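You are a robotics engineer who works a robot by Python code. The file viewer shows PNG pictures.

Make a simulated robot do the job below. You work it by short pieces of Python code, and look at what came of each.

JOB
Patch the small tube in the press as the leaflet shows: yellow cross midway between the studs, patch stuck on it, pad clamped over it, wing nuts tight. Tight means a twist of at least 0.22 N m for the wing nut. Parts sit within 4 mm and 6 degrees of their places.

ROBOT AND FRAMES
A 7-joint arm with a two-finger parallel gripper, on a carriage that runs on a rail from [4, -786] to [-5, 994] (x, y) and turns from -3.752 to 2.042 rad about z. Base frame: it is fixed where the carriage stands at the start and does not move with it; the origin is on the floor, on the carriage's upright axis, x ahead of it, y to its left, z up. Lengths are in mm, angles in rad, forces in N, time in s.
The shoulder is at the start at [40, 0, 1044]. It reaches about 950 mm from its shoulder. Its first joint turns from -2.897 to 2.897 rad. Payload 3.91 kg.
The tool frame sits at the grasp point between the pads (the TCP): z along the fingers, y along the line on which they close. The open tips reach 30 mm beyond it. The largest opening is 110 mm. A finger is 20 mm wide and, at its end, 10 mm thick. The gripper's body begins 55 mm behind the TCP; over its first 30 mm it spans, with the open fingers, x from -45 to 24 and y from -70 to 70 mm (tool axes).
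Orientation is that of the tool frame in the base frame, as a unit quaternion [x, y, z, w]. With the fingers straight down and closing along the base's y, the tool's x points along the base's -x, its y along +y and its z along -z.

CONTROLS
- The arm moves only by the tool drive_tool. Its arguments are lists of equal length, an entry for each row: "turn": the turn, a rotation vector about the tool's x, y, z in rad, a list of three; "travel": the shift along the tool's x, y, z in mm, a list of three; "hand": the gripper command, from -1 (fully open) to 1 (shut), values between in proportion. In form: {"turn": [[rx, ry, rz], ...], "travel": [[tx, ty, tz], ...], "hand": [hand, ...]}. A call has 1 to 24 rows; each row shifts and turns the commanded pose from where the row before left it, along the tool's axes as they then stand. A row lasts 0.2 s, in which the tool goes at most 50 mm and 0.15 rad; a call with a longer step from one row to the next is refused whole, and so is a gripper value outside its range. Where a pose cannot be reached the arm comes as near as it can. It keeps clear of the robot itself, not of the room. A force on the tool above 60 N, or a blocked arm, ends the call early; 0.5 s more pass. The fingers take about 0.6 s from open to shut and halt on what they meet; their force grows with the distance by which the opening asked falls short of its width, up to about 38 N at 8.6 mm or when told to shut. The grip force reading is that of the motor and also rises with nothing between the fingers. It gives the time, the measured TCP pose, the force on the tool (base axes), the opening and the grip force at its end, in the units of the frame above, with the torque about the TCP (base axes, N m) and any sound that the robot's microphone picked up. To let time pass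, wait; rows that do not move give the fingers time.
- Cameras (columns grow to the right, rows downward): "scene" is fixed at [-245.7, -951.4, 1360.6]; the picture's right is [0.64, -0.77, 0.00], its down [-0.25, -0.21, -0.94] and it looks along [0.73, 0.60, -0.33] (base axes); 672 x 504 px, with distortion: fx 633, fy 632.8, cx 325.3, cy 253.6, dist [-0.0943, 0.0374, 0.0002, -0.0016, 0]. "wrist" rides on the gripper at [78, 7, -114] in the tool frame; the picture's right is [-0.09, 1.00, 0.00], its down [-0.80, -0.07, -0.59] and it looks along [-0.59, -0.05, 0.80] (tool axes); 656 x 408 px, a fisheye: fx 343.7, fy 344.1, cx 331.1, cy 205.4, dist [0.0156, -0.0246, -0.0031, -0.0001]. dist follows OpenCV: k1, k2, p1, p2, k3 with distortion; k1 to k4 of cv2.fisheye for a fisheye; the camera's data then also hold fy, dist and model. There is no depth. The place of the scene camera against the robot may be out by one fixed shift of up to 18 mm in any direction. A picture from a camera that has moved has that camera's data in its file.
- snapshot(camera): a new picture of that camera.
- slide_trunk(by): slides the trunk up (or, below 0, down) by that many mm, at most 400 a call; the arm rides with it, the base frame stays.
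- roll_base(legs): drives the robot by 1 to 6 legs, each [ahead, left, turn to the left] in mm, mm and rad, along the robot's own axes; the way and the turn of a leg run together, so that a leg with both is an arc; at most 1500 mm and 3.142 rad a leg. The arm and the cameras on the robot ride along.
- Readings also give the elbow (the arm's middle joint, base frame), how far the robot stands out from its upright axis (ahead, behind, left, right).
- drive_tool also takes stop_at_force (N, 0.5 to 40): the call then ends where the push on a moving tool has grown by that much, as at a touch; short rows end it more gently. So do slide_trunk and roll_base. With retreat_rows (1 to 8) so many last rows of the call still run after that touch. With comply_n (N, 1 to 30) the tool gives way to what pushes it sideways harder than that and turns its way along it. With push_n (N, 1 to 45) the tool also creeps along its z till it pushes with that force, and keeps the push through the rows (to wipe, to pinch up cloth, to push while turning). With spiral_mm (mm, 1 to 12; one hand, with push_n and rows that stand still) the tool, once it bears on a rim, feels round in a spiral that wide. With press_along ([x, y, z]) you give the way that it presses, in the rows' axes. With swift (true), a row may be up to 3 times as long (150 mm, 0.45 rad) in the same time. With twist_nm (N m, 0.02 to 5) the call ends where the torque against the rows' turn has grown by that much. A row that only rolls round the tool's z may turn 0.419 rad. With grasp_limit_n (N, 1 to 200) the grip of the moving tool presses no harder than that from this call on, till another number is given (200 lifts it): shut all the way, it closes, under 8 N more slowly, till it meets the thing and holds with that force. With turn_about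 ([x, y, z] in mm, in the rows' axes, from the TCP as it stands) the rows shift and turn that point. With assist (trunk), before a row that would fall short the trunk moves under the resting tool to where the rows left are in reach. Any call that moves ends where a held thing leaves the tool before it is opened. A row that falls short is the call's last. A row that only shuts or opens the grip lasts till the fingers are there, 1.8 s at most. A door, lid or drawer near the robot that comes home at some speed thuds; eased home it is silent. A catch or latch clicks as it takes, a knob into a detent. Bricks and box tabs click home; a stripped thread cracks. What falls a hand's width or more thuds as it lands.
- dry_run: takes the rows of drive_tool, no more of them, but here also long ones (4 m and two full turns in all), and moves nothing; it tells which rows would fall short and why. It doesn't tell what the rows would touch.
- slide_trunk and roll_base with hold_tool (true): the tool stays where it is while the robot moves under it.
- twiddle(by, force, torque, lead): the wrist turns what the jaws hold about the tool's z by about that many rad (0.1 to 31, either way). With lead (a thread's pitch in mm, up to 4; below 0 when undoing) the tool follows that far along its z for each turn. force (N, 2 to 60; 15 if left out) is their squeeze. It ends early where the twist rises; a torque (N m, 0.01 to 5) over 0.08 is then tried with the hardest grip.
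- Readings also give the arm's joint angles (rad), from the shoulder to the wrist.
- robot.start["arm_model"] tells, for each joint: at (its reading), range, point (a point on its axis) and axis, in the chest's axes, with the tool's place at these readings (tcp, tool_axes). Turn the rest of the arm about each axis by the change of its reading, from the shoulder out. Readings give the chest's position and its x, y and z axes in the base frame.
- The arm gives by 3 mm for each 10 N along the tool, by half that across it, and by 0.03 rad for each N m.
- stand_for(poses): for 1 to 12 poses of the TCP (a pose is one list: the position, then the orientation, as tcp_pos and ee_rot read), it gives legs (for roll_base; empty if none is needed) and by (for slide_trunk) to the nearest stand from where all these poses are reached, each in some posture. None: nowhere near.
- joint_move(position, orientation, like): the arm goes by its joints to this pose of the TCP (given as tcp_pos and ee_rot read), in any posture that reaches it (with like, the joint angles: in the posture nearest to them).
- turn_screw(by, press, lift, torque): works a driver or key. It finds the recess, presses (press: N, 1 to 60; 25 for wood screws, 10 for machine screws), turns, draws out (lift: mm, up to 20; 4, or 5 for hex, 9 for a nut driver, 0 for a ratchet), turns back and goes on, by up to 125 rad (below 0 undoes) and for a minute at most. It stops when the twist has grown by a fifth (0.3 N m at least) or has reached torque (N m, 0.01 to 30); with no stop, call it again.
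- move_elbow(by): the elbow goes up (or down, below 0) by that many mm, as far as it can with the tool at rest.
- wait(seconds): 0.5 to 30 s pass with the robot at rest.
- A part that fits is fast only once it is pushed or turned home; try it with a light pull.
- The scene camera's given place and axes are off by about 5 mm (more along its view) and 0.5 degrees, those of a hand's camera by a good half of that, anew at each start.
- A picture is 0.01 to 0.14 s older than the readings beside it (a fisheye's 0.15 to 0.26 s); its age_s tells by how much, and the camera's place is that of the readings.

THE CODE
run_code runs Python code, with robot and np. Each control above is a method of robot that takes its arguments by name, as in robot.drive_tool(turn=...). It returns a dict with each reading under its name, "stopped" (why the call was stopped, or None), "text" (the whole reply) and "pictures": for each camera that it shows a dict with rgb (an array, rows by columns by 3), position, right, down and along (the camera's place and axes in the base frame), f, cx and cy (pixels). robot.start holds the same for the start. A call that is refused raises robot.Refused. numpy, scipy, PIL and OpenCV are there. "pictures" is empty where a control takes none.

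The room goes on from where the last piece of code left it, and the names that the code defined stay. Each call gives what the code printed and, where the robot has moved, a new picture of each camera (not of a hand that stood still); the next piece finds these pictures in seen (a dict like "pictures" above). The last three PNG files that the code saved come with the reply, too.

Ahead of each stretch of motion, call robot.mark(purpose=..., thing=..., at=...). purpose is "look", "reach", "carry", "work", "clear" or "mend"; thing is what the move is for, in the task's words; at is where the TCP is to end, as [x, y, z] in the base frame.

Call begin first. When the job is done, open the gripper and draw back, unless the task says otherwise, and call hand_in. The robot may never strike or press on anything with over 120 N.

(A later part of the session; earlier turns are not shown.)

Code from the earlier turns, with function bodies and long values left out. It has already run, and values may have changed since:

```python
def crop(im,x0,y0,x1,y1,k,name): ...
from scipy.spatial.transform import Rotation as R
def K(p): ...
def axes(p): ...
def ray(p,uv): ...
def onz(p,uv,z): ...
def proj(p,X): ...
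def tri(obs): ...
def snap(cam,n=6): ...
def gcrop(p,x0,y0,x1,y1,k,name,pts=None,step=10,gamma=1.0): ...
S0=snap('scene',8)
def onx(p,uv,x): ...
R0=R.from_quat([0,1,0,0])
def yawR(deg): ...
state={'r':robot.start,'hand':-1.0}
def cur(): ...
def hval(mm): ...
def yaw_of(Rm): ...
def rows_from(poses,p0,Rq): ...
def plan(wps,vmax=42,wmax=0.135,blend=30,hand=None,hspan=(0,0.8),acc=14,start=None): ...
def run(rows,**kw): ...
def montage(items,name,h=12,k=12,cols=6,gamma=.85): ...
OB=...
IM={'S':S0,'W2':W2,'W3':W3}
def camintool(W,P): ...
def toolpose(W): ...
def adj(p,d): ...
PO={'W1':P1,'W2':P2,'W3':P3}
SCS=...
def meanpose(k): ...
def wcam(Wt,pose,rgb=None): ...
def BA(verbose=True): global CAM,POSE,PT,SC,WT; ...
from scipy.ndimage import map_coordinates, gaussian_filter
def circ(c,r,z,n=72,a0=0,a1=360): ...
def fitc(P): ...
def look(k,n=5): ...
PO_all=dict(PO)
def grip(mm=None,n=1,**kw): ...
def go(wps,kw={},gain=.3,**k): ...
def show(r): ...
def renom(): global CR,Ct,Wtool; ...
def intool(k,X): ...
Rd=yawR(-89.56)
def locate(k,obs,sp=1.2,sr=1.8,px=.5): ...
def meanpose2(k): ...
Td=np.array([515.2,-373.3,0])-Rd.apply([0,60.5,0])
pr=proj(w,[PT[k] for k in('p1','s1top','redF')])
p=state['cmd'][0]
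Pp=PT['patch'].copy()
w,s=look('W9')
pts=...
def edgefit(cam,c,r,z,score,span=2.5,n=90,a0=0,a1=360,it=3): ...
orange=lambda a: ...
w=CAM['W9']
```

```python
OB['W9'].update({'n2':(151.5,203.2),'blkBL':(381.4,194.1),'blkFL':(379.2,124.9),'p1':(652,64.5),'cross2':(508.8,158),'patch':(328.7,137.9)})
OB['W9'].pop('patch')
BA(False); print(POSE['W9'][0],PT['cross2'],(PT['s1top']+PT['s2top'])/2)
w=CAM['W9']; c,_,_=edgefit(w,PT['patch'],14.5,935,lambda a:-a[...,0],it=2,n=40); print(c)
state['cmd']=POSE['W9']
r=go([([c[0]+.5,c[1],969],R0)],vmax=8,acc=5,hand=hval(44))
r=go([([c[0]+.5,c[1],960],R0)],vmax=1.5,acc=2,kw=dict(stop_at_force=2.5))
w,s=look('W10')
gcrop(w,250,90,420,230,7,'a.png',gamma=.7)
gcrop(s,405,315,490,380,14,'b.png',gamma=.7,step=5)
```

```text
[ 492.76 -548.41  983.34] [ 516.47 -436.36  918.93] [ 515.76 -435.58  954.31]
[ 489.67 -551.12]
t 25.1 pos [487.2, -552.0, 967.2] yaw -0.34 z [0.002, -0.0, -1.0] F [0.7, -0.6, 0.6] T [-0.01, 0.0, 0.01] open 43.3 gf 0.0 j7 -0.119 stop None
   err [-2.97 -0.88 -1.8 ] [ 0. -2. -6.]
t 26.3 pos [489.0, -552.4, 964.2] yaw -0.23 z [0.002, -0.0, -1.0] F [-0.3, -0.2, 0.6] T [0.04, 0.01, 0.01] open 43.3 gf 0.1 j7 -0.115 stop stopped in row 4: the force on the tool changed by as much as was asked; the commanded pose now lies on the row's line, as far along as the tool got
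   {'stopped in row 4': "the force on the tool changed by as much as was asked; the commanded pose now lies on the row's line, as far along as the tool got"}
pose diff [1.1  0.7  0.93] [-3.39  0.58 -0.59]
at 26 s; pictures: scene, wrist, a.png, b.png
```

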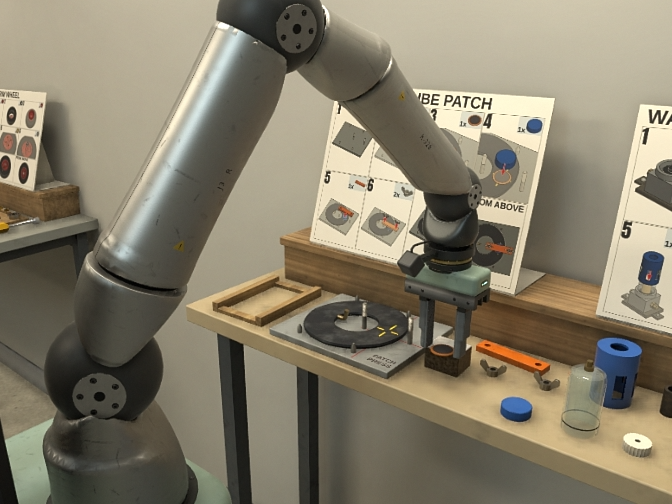

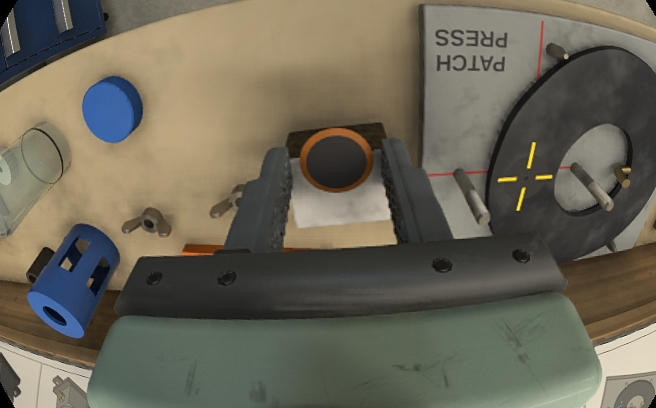

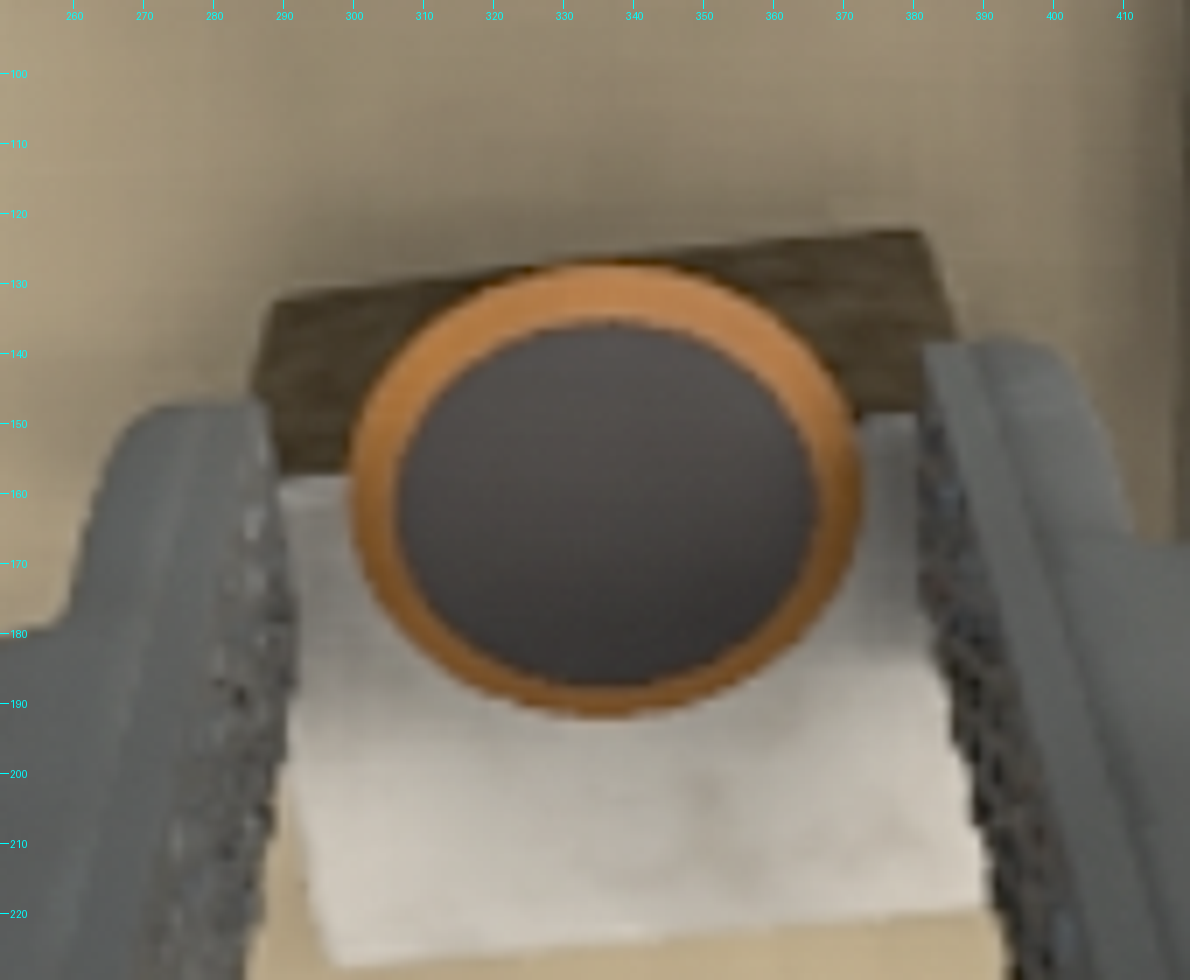

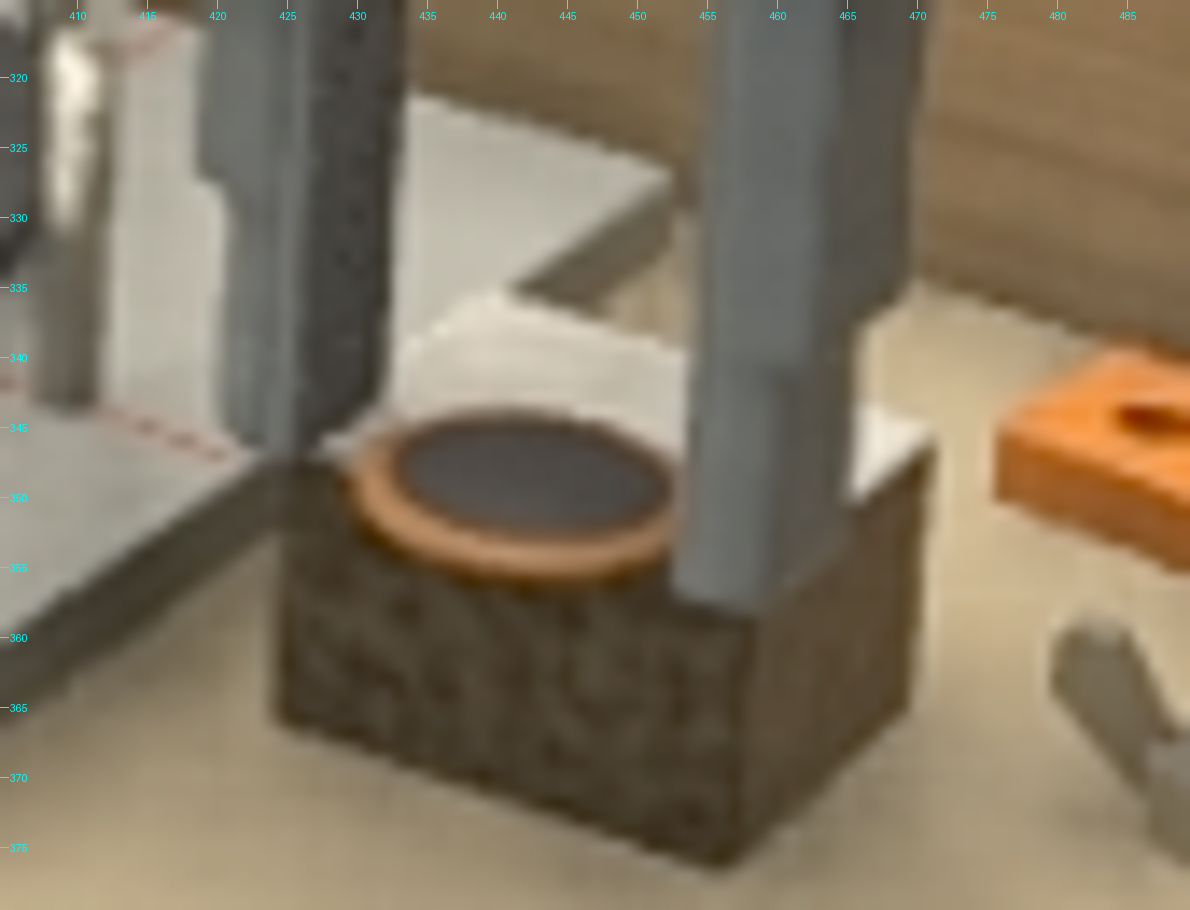

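```python
h=state['hand']
r=robot.drive_tool(turn=[[0,0,0]]*3,travel=[[0,0,0]]*3,hand=[h]*3,push_n=1.5); show(r)
r=grip(grasp_limit_n=10,n=1)
state['cmd']=cur()
w,s=look('W11')
gcrop(w,250,90,420,230,7,'a.png',gamma=.7)
gcrop(s,405,315,490,380,14,'b.png',gamma=.7,step=5)
wt=dict(WT); wt['rgb']=w['rgb']
for z in(26,27,28,29): print(z,edgefit(wt,(0,0),14.5,z,lambda a:-a[...,0],it=3,n=40))
```

```text
t 27.1 pos [489.1, -552.6, 964.1] yaw -0.23 z [0.002, 0.002, -1.0] F [-1.8, 1.4, 2.3] T [0.12, 0.07, 0.03] open 43.3 gf 0.7 j7 -0.119 stop None
   {'mean force': [-0.92, 0.52, 1.37]}
t 28.3 pos [489.2, -552.7, 964.1] yaw -0.23 z [0.004, 0.002, -1.0] F [0.1, 1.2, 2.6] T [0.01, -0.02, -0.02] open 34.7 gf 9.9 j7 -0.12 stop None
   {'mean force': [-0.16, 0.72, 2.42]}
pose diff [0.69 1.58 1.2 ] [-2.14  0.09  0.8 ]
26 (array([-0.61,  0.32]), 15.12, 0.84)
27 (array([-1.15,  0.29]), 15.22, 0.85)
28 (array([-0.39,  0.05]), 14.6, 0.13)
29 (array([-0.96,  0.02]), 14.7, 0.13)
at 28 s; pictures: scene, wrist, a.png, b.png
```

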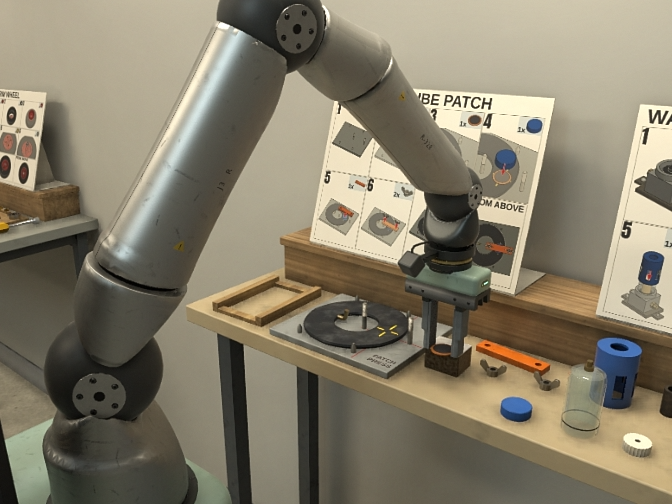

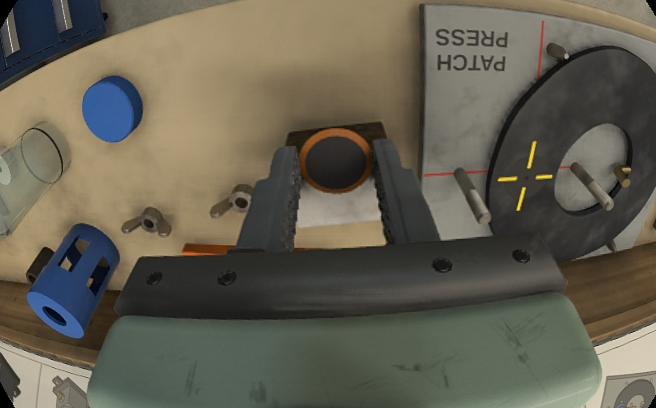

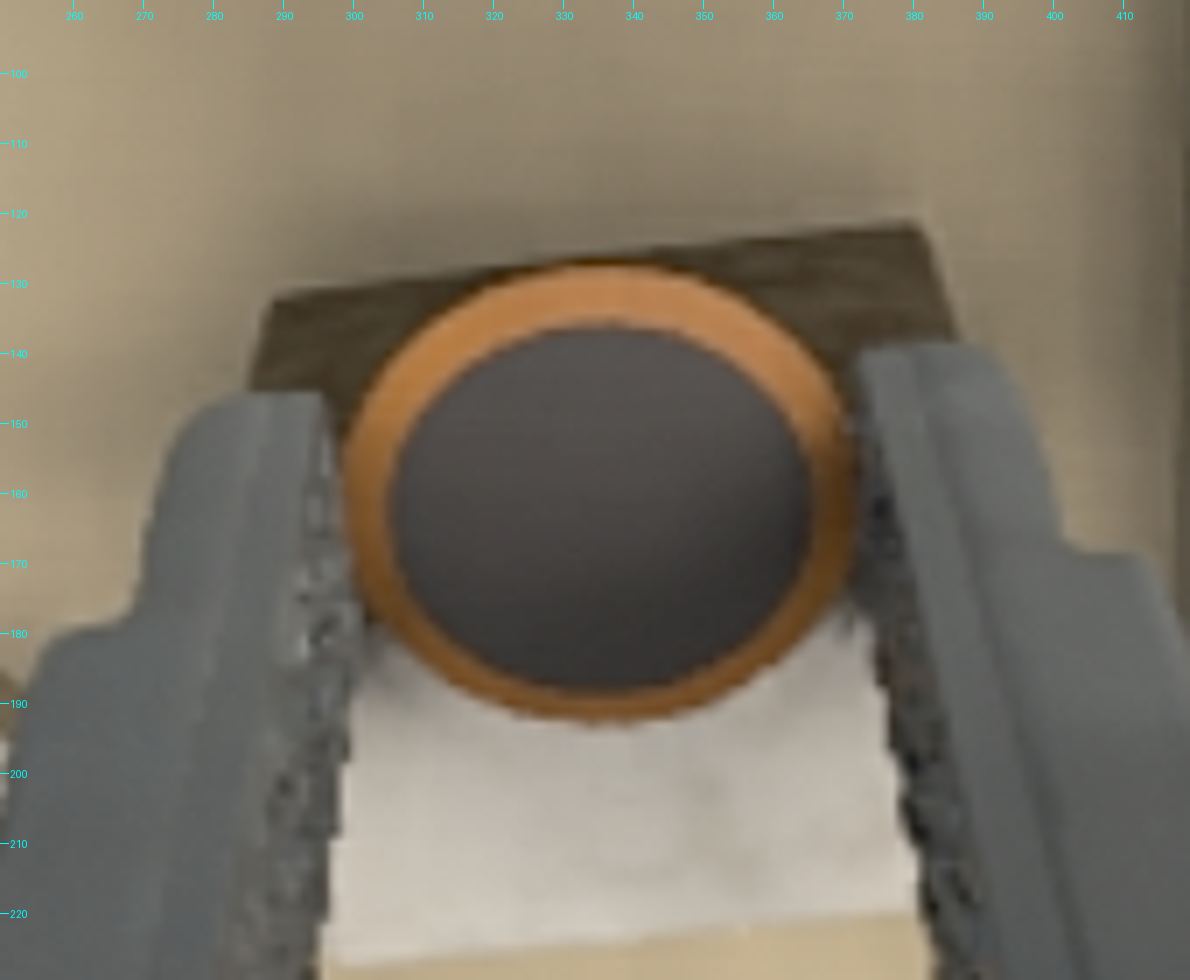

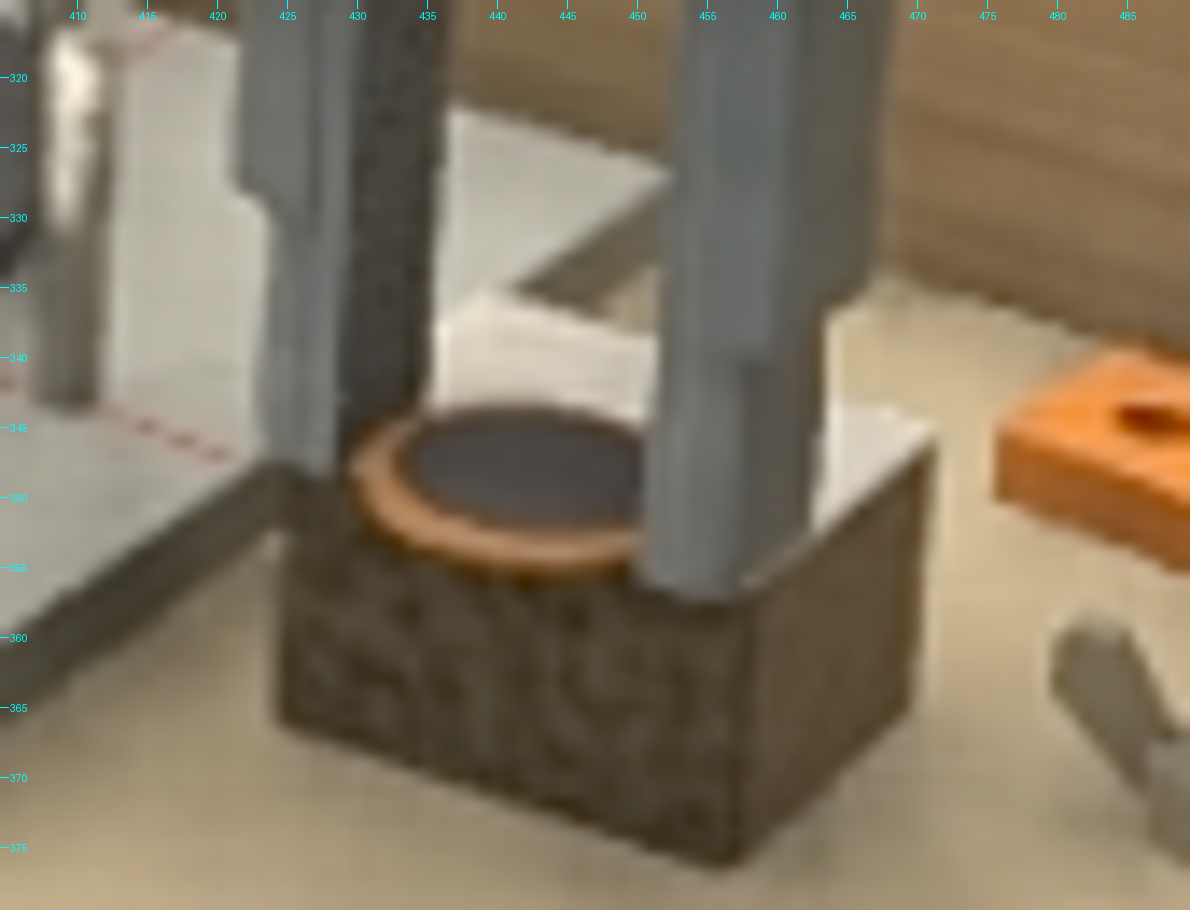

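```python
X=np.array([516.2,-436.2]); Rp=yawR(50); p=state['cmd'][0]
robot.mark(purpose='carry',thing='patch',at=[X[0],X[1],950.5])
r=go([([p[0],p[1],1005],yawR(0)),([X[0],X[1],1005],Rp),([X[0],X[1],964],Rp)],blend=18,vmax=28,acc=7)
w,s=look('W12')
pts=[PT[k] for k in('p1','p2','p3','p4','s1top','s2top','cross2','redF')]
gcrop(w,0,0,656,270,3,'a.png',gamma=.8,step=20,pts=proj(w,pts))
gcrop(s,340,280,440,360,12,'b.png',gamma=.7,pts=proj(s,pts))
wt=dict(WT); wt['rgb']=w['rgb']
print(edgefit(wt,(0,0),14.5,28,lambda a:-a[...,0],it=3,n=40,span=1.8))
```

```text
t 31.5 pos [515.5, -435.7, 961.2] yaw 50.06 z [-0.0074, -0.0079, -0.9999] F [0.0, -0.5, 0.1] T [-0.02, 0.0, 0.02] open 34.7 gf 10.0 j7 -0.635 stop None
   err [-0.7  0.5 -2.8] [-7.85  7.37  0.95]
pose diff [-0.3   0.38  0.9 ] [ 0.21 -2.59 -1.88]
(array([-0.36,  0.06]), 14.56, 0.11)
at 32 s; pictures: scene, wrist, a.png, b.png
```

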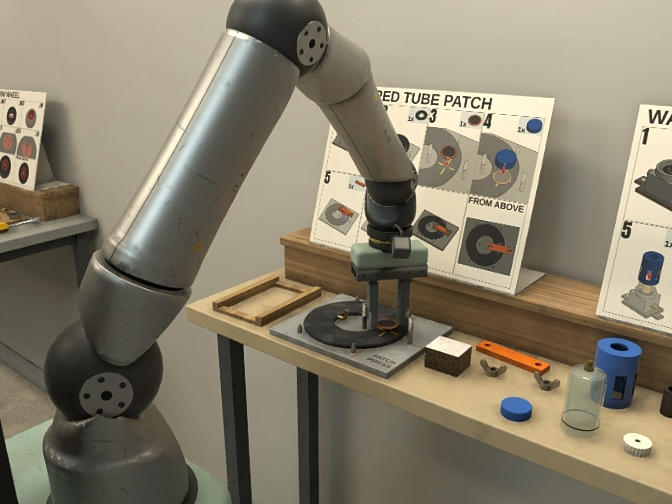

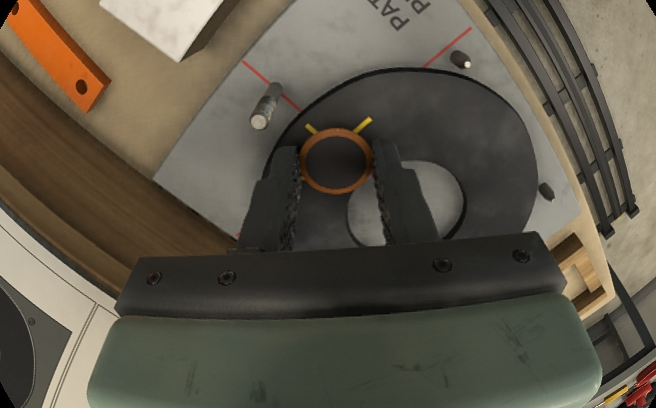

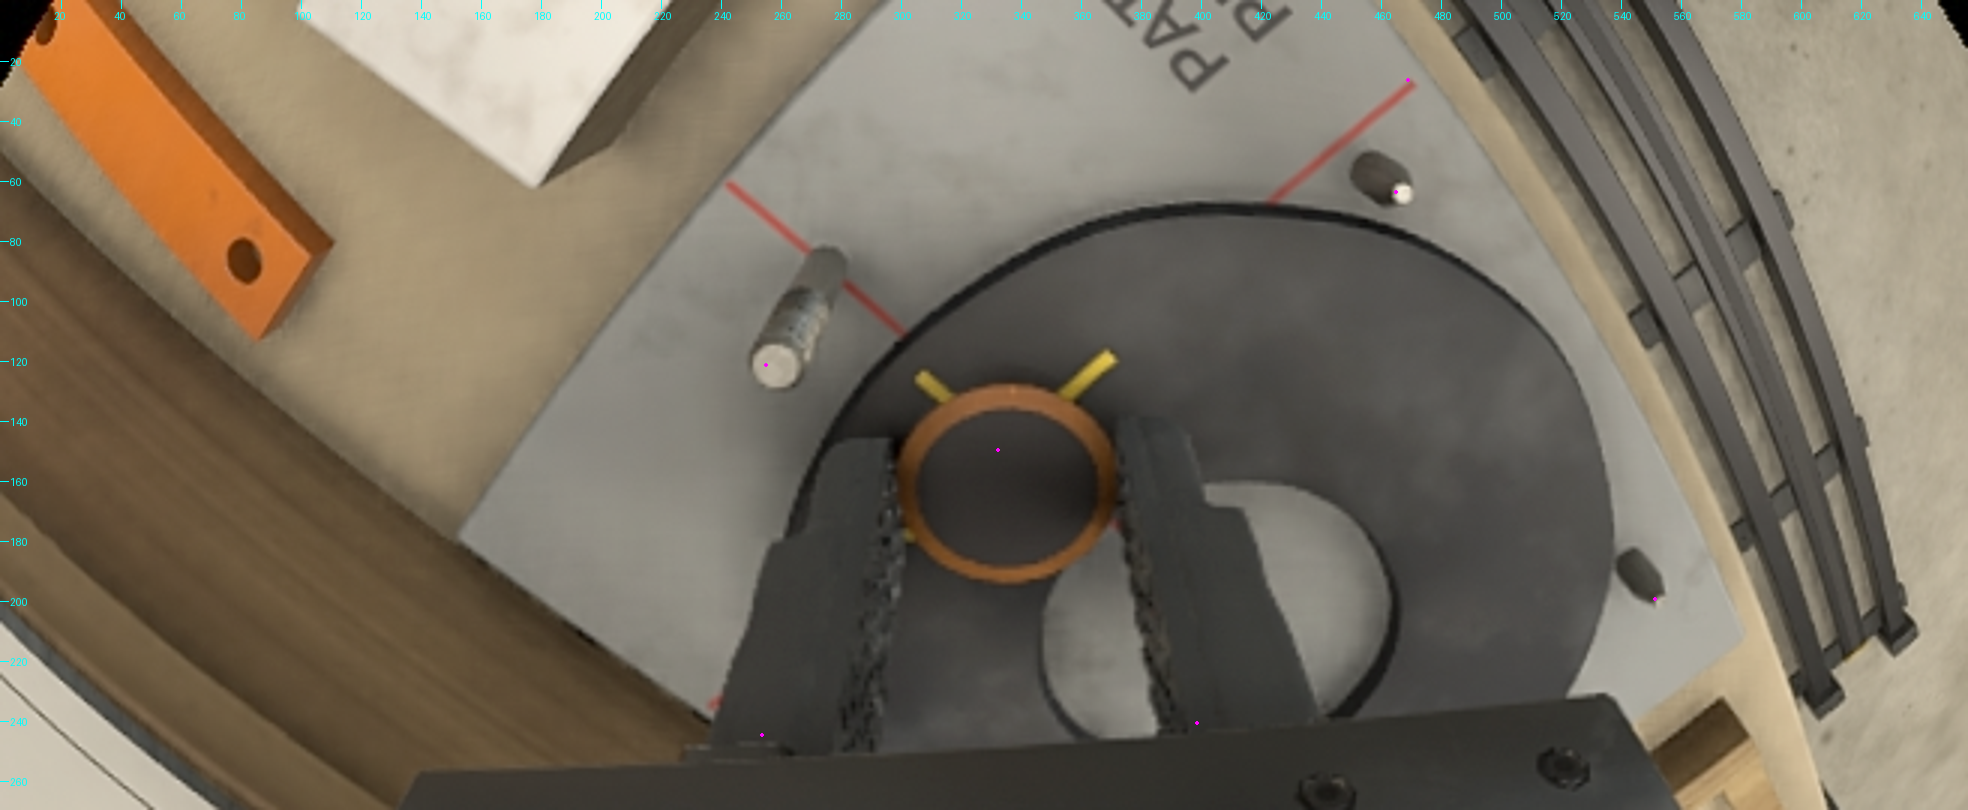

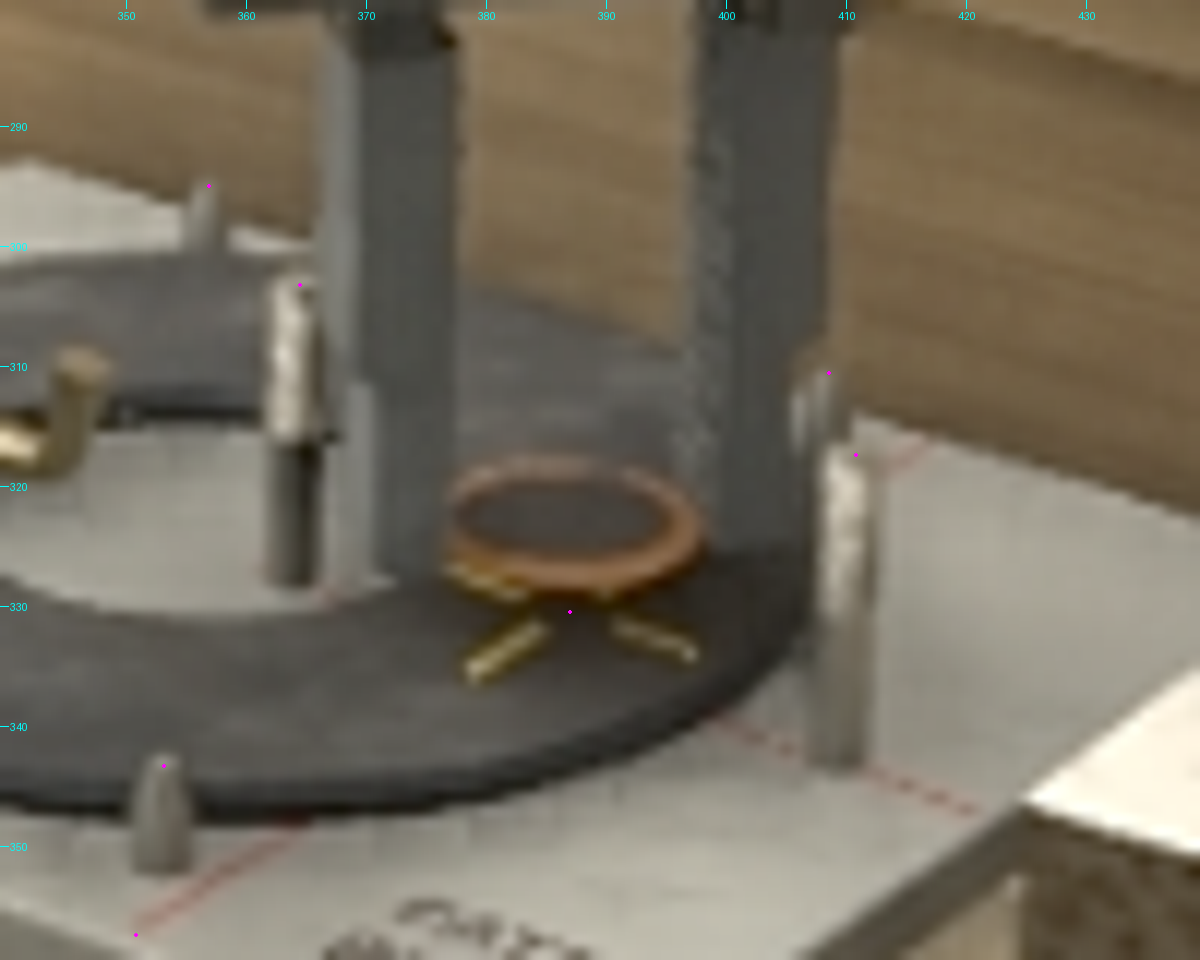

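```python
OB['W12']={'s2top':(257.5,121.5),'p2':(466.7,64),'p1':(552.3,200),'redF':(471,27.3),'h1':(81,86.3),'blkBL':(178.3,62),'pcBR':(151.7,179)}
PO['W12']=PO_all['W12']; renom()
montage([(n,IM['W12'],v) for n,v in OB['W12'].items()],'a.png',k=11)
BA()
p,Rm=locate('W12',OB['W12']); print('patch',p+Rm.apply([-.4,0,28]),PT['cross2'])
```

```text
[ -5.32  -1.     4.25   4.79  -5.21   1.87  -3.15  -0.25  -2.44  -1.04   5.1   -0.89  23.18 -62.65  25.02  45.57]
[0.81 0.84 1.04 0.85 0.85 1.24 0.17 0.29 0.41 1.59 1.18 1.11 0.31 0.33 0.1  0.14]
[[-0.01  0.2   0.37  0.1   0.17 -0.29]
 [-0.41  0.5  -0.97  0.41  0.27 -0.63]
 [-1.36 -1.3  -0.44 -0.17  1.11 -1.13]
 [-0.55 -1.13  0.04 -0.26  0.06  0.52]
 [ 0.2   0.22 -0.43  0.5  -0.09  0.09]
 [ 0.63  0.65  0.42 -0.1  -0.32 -0.5 ]
 [ 1.38  0.21  0.12  0.06 -0.07 -0.13]
 [-0.15  0.57  0.42  1.63 -1.76  2.88]
 [ 0.3  -0.69  0.22 -0.88 -0.34  0.9 ]]
{'S': 0.81, 'W2': 0.58, 'W3': 0.66, 'W4': 1.19, 'W5': 0.84, 'W6': 0.97, 'W7': 0.42, 'W9': 0.71, 'W12': 0.82, 'tw': 1.15, 'twb': 0.7, 'scw': 0.35, 'scW1': 0.35, 'scW2': 0.43, 'scW3': 0.48, 'scW9': 1.76, 'tsW1': 0.98, 'tsW2': 0.78, 'tsW3': 0.68, 'pr': 0.97, 'z': 0.41}
blkBL [ 528.81 -523.01  931.75] [0.38 0.32 0.49]
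blkBR [ 530.9  -576.39  931.75] [0.42 0.37 0.5 ]
blkFL [ 484.76 -524.07  931.67] [0.39 0.34 0.49]
blkFR [ 486.7  -577.64  931.71] [0.44 0.37 0.51]
cross [ 567.53 -237.44  925.25] [0.56 0.55 0.72]
cross2 [ 516.05 -436.35  918.85] [0.8  0.79 1.12]
h1 [ 592.07 -574.08  907.48] [0.52 0.42 0.61]
h2 [ 581.73 -660.99  907.41] [0.56 0.49 0.59]
n1 [ 528.33 -613.94  906.82] [0.51 0.45 0.62]
n2 [ 539.99 -689.62  906.6 ] [0.56 0.53 0.61]
p1 [ 437.19 -319.83  924.44] [0.3  0.32 0.42]
p2 [ 437.99 -428.24  924.24] [0.32 0.32 0.43]
p3 [ 592.23 -318.59  924.34] [0.46 0.42 0.49]
p4 [ 593.26 -426.94  924.17] [0.43 0.4  0.49]
patch [ 489.68 -550.44  934.12] [0.5  0.56 0.61]
pcBL [ 610.9  -268.24  909.35] [0.62 0.77 0.53]
pcBR [ 612.13 -501.27  909.36] [0.52 0.38 0.51]
pcFL [ 417.97 -269.97  909.13] [0.34 0.36 0.51]
pcFR [ 418.93 -502.03  909.13] [0.46 0.49 0.49]
rail [ 428.74 -239.46  917.88] [0.35 0.38 0.76]
redF [ 422.14 -435.99  909.7 ] [0.32 0.31 0.41]
redX [ 515.5  -435.23  909.36] [0.41 0.4  0.52]
s1top [ 515.15 -391.71  954.12] [0.32 0.32 0.44]
s2top [ 515.95 -479.31  954.23] [0.34 0.3  0.46]
valve [ 501.73 -188.48  938.75] [0.56 0.45 0.83]
locate [ 0.31 -0.72  0.27 -0.87 -0.27  0.95] res [ 0.42 -0.33  0.13  0.15 -0.01 -0.14 -0.11 -0.03 -0.08 -0.02 -0.68  0.47  0.2  -0.16]
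patch [ 515.83 -436.26  933.81] [ 516.05 -436.35  918.85]
at 32 s; pictures: a.png
```

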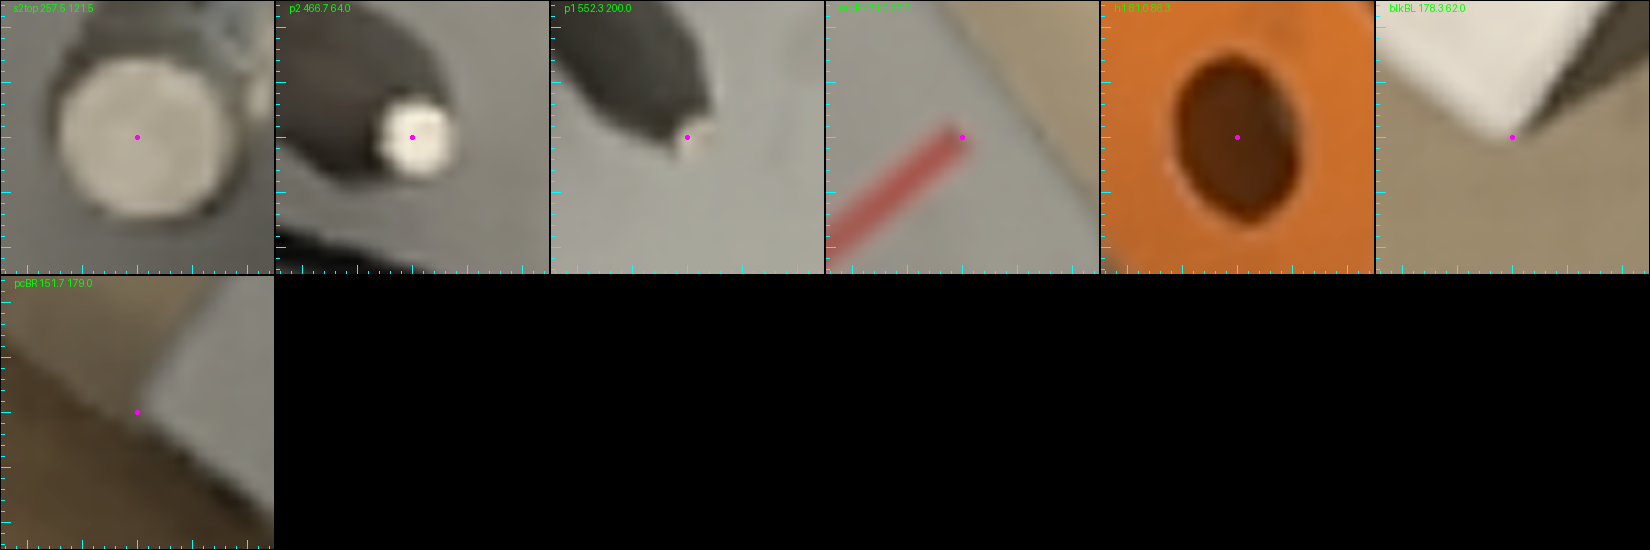

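```python
OB['W12']['s2top']=(258.3,121.6); OB['W12']['p2']=(467.1,64.1)
def halfR(Rm,Rt,g=.6): return R.from_rotvec(g*(Rm*Rt.inv()).as_rotvec())*Rt
state['cmd']=(p,halfR(Rm,Rp))
T=np.array([515.9,-436.1,0])-Rp.apply([-.4,0,0])
r=go([([T[0],T[1],947],Rp)],vmax=2.5,acc=3,kw=dict(stop_at_force=4))
w,s=look('W13')
pts=[PT[k] for k in('p1','p2','s2top','cross2','redF')]
gcrop(w,230,70,430,230,6,'a.png',gamma=.7,pts=proj(w,pts))
gcrop(s,340,280,440,360,12,'b.png',gamma=.7,pts=proj(s,pts))
```

```text
t 33.5 pos [515.7, -435.9, 951.0] yaw 49.90 z [0.0008, -0.0018, -1.0] F [-0.6, -0.3, 0.5] T [-0.02, 0.0, -0.04] open 34.7 gf 9.7 j7 -0.63 stop stopped in row 7: the force on the tool changed by as much as was asked; the commanded pose now lies on the row's line, as far along as the tool got
   {'stopped in row 7': "the force on the tool changed by as much as was asked; the commanded pose now lies on the row's line, as far along as the tool got"}
pose diff [ 0.51  0.14 -0.18] [ 0.77  1.35 -0.16]
at 34 s; pictures: scene, wrist, a.png, b.png
```

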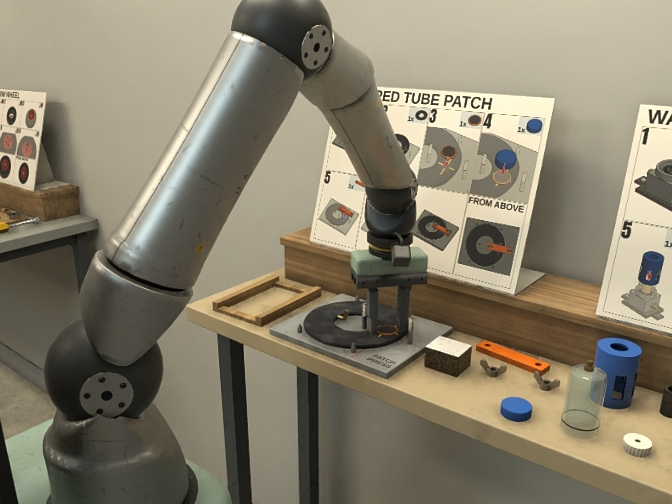

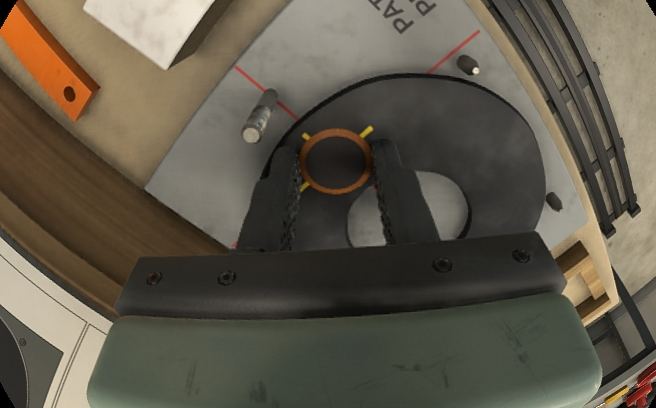

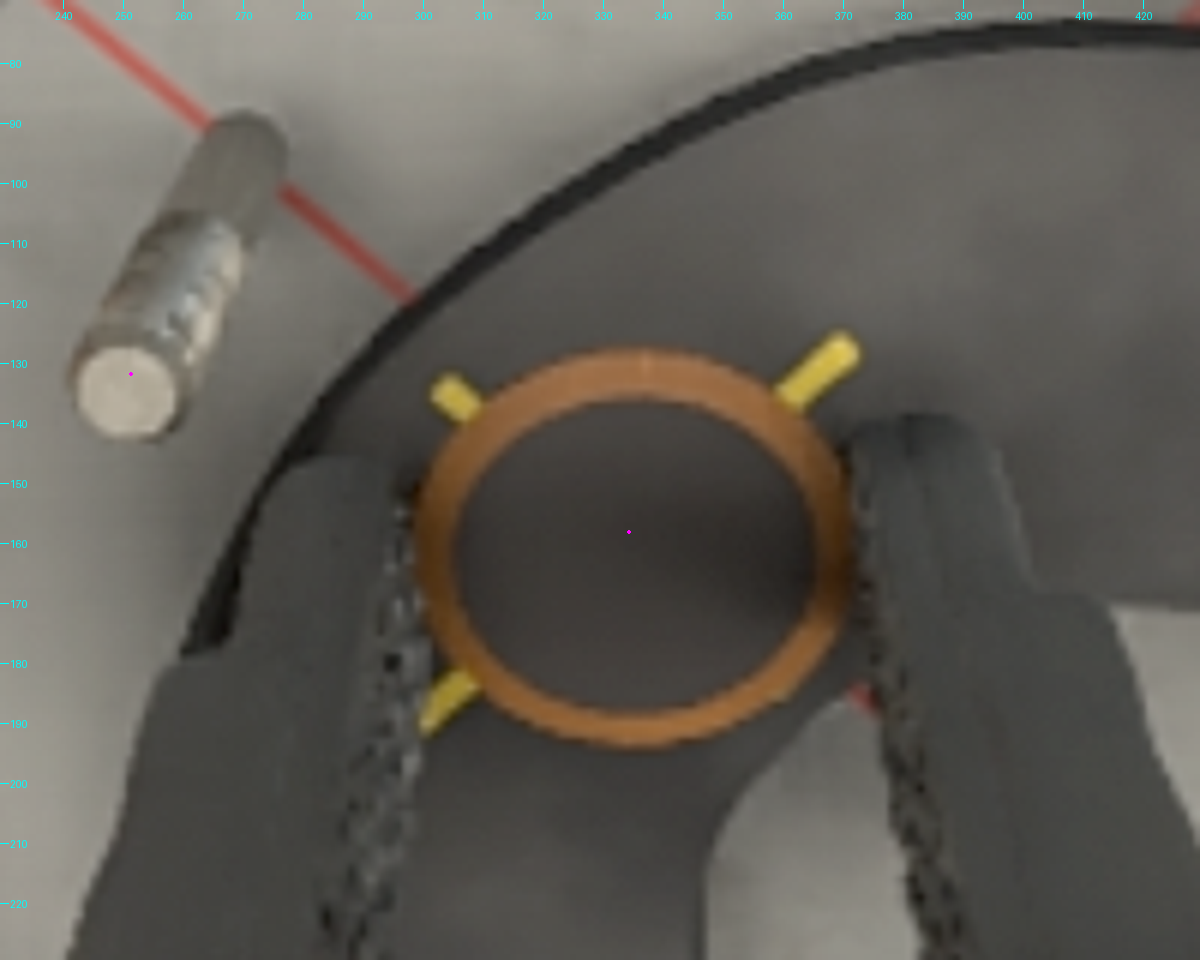

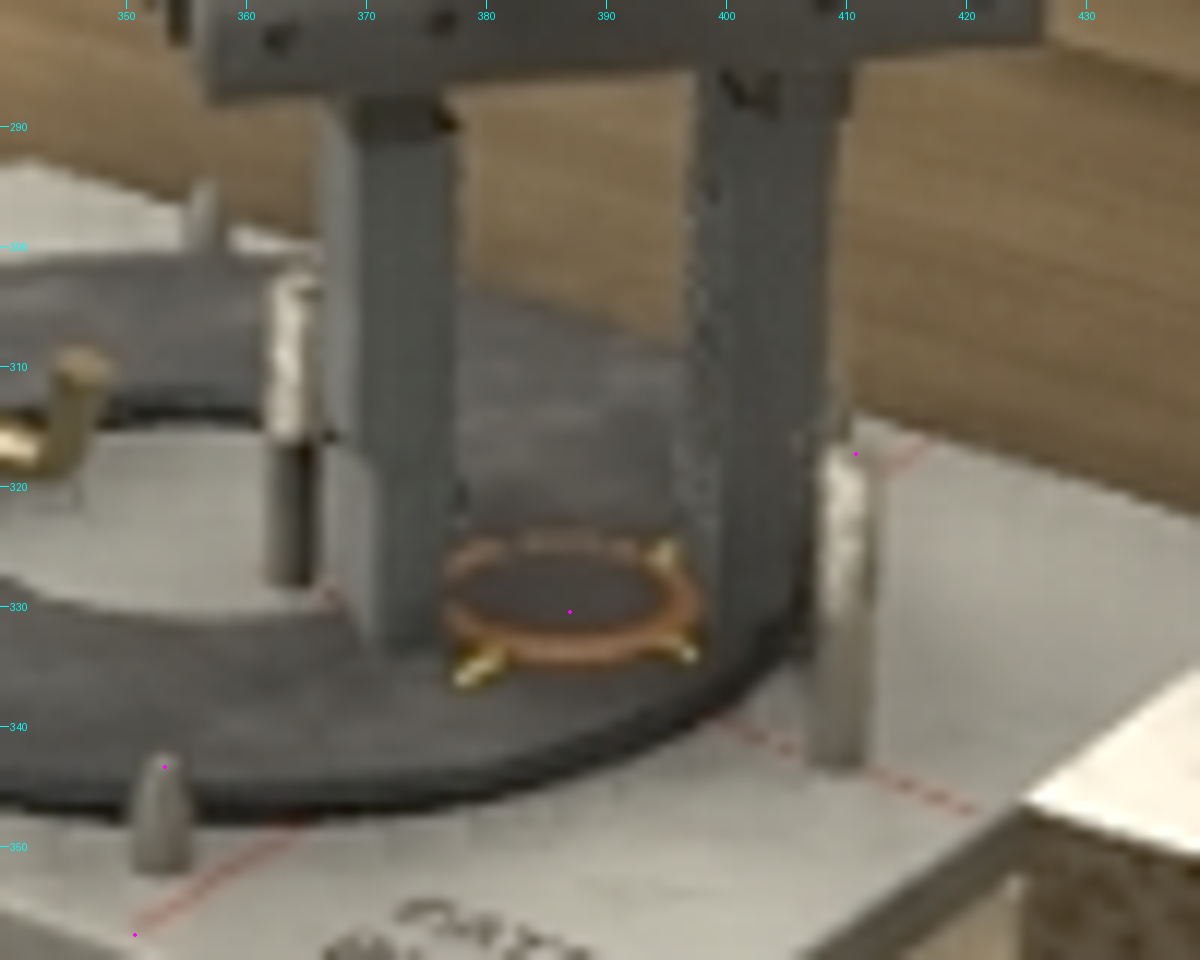

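```python
robot.mark(purpose='work',thing='patch',at=[515.7,-436,953.5])
r=grip(42)
Z=[0,0,0]
r=robot.drive_tool(turn=[Z]*4,travel=[[0,0,-5],[0,0,-4],Z,Z],hand=[hval(42),hval(42),hval(20),hval(4)]); show(r); state['hand']=hval(4)
w,s=look('W14')
gcrop(w,230,70,430,230,6,'a.png',gamma=.7)
gcrop(s,340,280,440,360,12,'b.png',gamma=.7,pts=proj(s,pts))
```

```text
t 34.1 pos [515.7, -435.9, 951.0] yaw 49.90 z [0.0027, -0.001, -1.0] F [-0.1, 0.7, -0.2] T [0.01, -0.02, 0.0] open 41.9 gf 0.0 j7 -0.63 stop None
   {'mean force': [0.41, -0.05, 0.08]}
t 37.1 pos [517.0, -436.1, 960.1] yaw 50.05 z [0.0, 0.0, -1.0] F [0.3, 0.5, -0.3] T [0.0, 0.02, 0.04] open 7.0 gf 0.1 j7 -0.639 stop None
   {'mean force': [-0.02, -0.05, -0.04]}
pose diff [-0.16  1.32 -1.28] [-1.16 -1.39 -2.99]
at 37 s; pictures: scene, wrist, a.png, b.png
```

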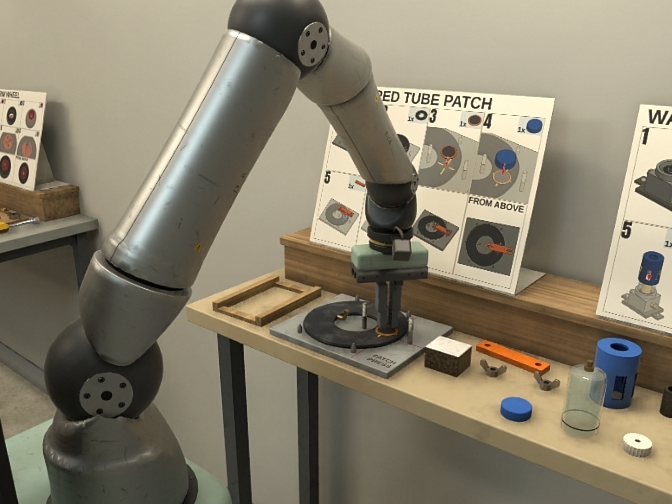

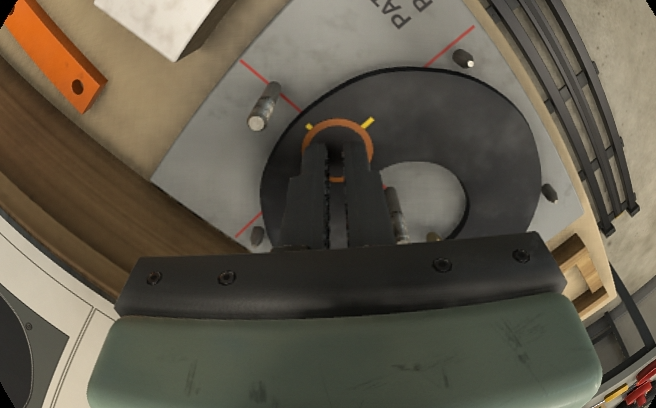

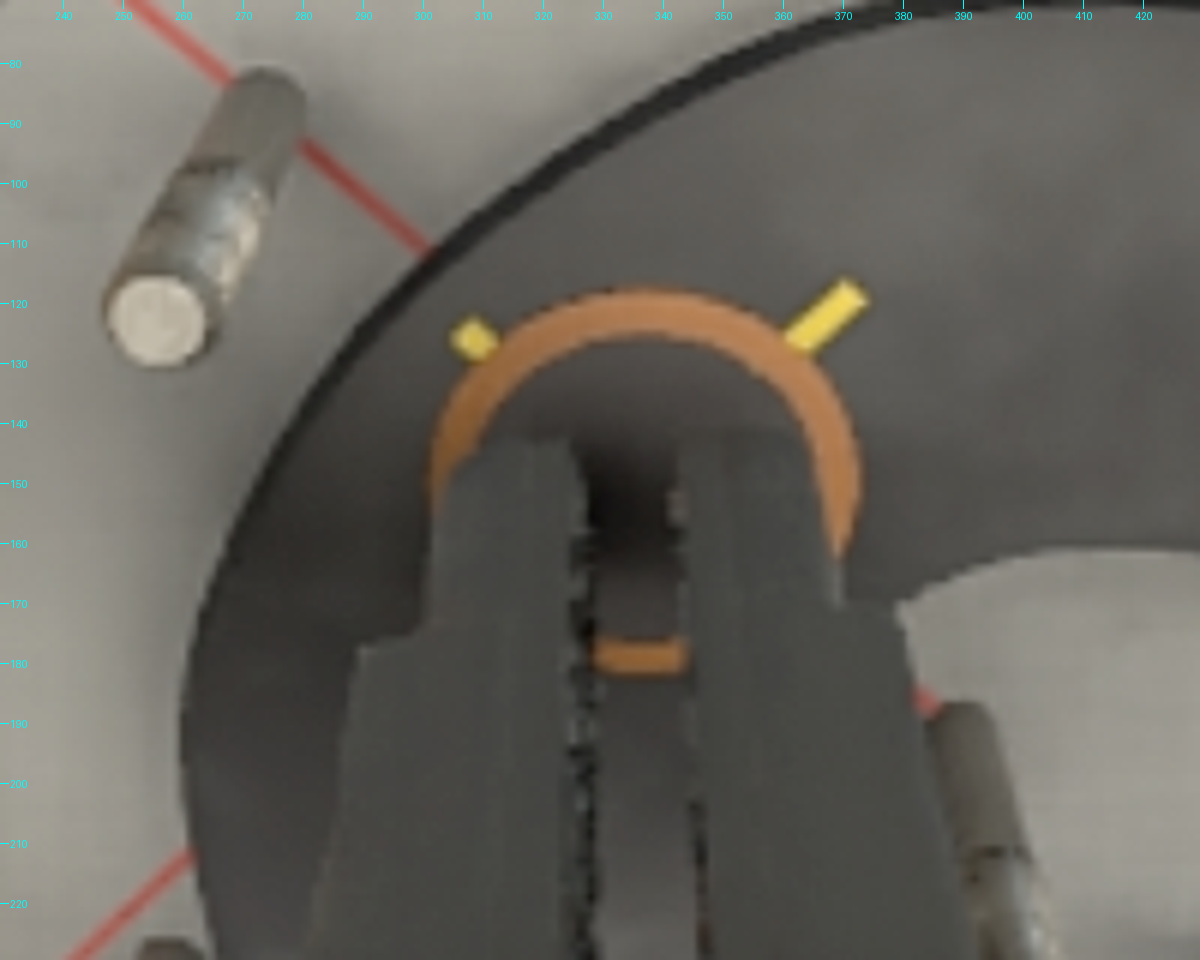

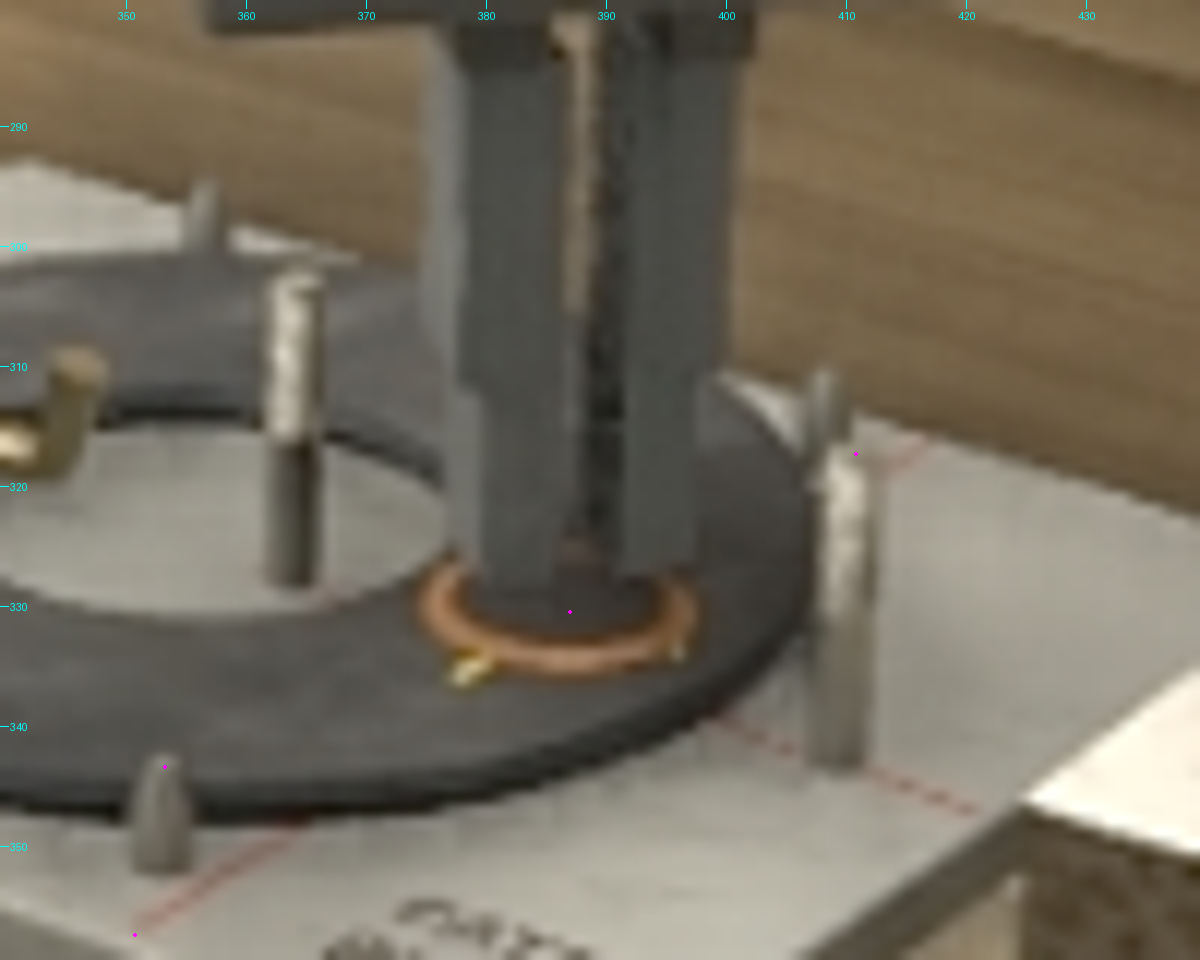

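```python
r=robot.drive_tool(turn=[Z]*4,travel=[[0.2,0.2,2.5]]*2+[[0,0,2]]*2,hand=[state['hand']]*4,stop_at_force=4); show(r)
r=robot.drive_tool(turn=[Z]*14,travel=[Z]*14,hand=[state['hand']]*14,push_n=20); show(r); print(r['text'])
w,s=look('W15')
gcrop(w,230,70,430,230,6,'a.png',gamma=.7)
# pad and bottle
blue=lambda a:a[...,2]-a[...,0]
for z in(911,913,915):
    c0=onz(CAM['W9'],(116,94),z)
    print(z,edgefit(CAM['W9'],c0,20,z,blue,span=2.5,n=40),edgefit(SC,c0,20,z,blue,span=3,n=40))
print('bottle',tri([(SC,(589.3,361)),(CAM['W2'],(0,0))]) if 0 else '', fitc(onz(CAM['W9'],[(45,111),(60,118),(70,145),(62,164),(40,152),(31,128)],906)),fitc(onz(SC,[(561,418),(570,427),(585,430),(599,424),(592,413),(575,409)],906)))
print(onx(SC,[(589.3,361),(587,373)],476))
gcrop(CAM['W9'],0,40,200,240,5,'b.png')
```

```text
t 38.3 pos [515.4, -435.9, 951.8] yaw 50.05 z [-0.001, -0.0027, -1.0] F [0.1, -0.9, 3.3] T [0.06, 0.01, 0.0] open 3.4 gf 0.0 j7 -0.634 stop None
t 41.3 pos [515.4, -435.8, 951.5] yaw 50.05 z [0.0008, -0.0018, -1.0] F [-3.0, -0.4, 19.1] T [0.03, 0.07, 0.01] open 3.4 gf 0.1 j7 -0.632 stop None
   {'mean force': [-2.55, -0.57, 18.72]}
t: 41.3
tcp_pos: [515.4, -435.8, 951.5]
ee_rot: [-0.423, 0.906, -0.001, 0.0]
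wrist_force: [-3.0, -0.4, 19.1]
mean force: [-2.55, -0.57, 18.72]
wrist_torque: [0.03, 0.07, 0.01]
opening: 3.4
gripper_force: 0.1
joint angles: [0.525, 0.476, 0.583, 1.915, -0.347, 0.848, -0.632]
elbow: [227.7, -492.0, 1369.6]
joints allow a turn about the tool's z of: [4.887, -2.967]
trunk travel left (down, up): [-490.0, 100.0]
robot x, y, heading: [-2.6, -407.8, 0.005]
stands out: [572.0, 209.0, 1614.0, 588.0]
chest position: [0.9, -408.1, 1044.7]
chest axes: [[1.0, 0.0, 0.001], [0.0, 1.0, 0.0], [-0.001, 0.0, 1.0]]
pose diff [0.55 1.08 1.3 ] [ 0.64 -2.11 -1.83]
911 (array([ 452.73, -682.78]), 19.7, 0.23) (array([ 452.7 , -684.15]), 19.97, 0.48)
913 (array([ 452.29, -681.31]), 19.49, 0.23) (array([ 449.59, -685.3 ]), 19.89, 0.47)
915 (array([ 451.87, -679.83]), 19.28, 0.22) (array([ 446.52, -686.48]), 19.74, 0.34)
bottle  (array([ 470.93, -765.13]), np.float64(23.026698406475607), np.float64(0.7787365139034867)) (array([ 478.86, -759.87]), np.float64(24.081911529860168), np.float64(0.715169664663226))
[[ 476.   -760.59  990.75]
 [ 476.   -760.14  974.  ]]
at 41 s; pictures: scene, wrist, a.png, b.png
```

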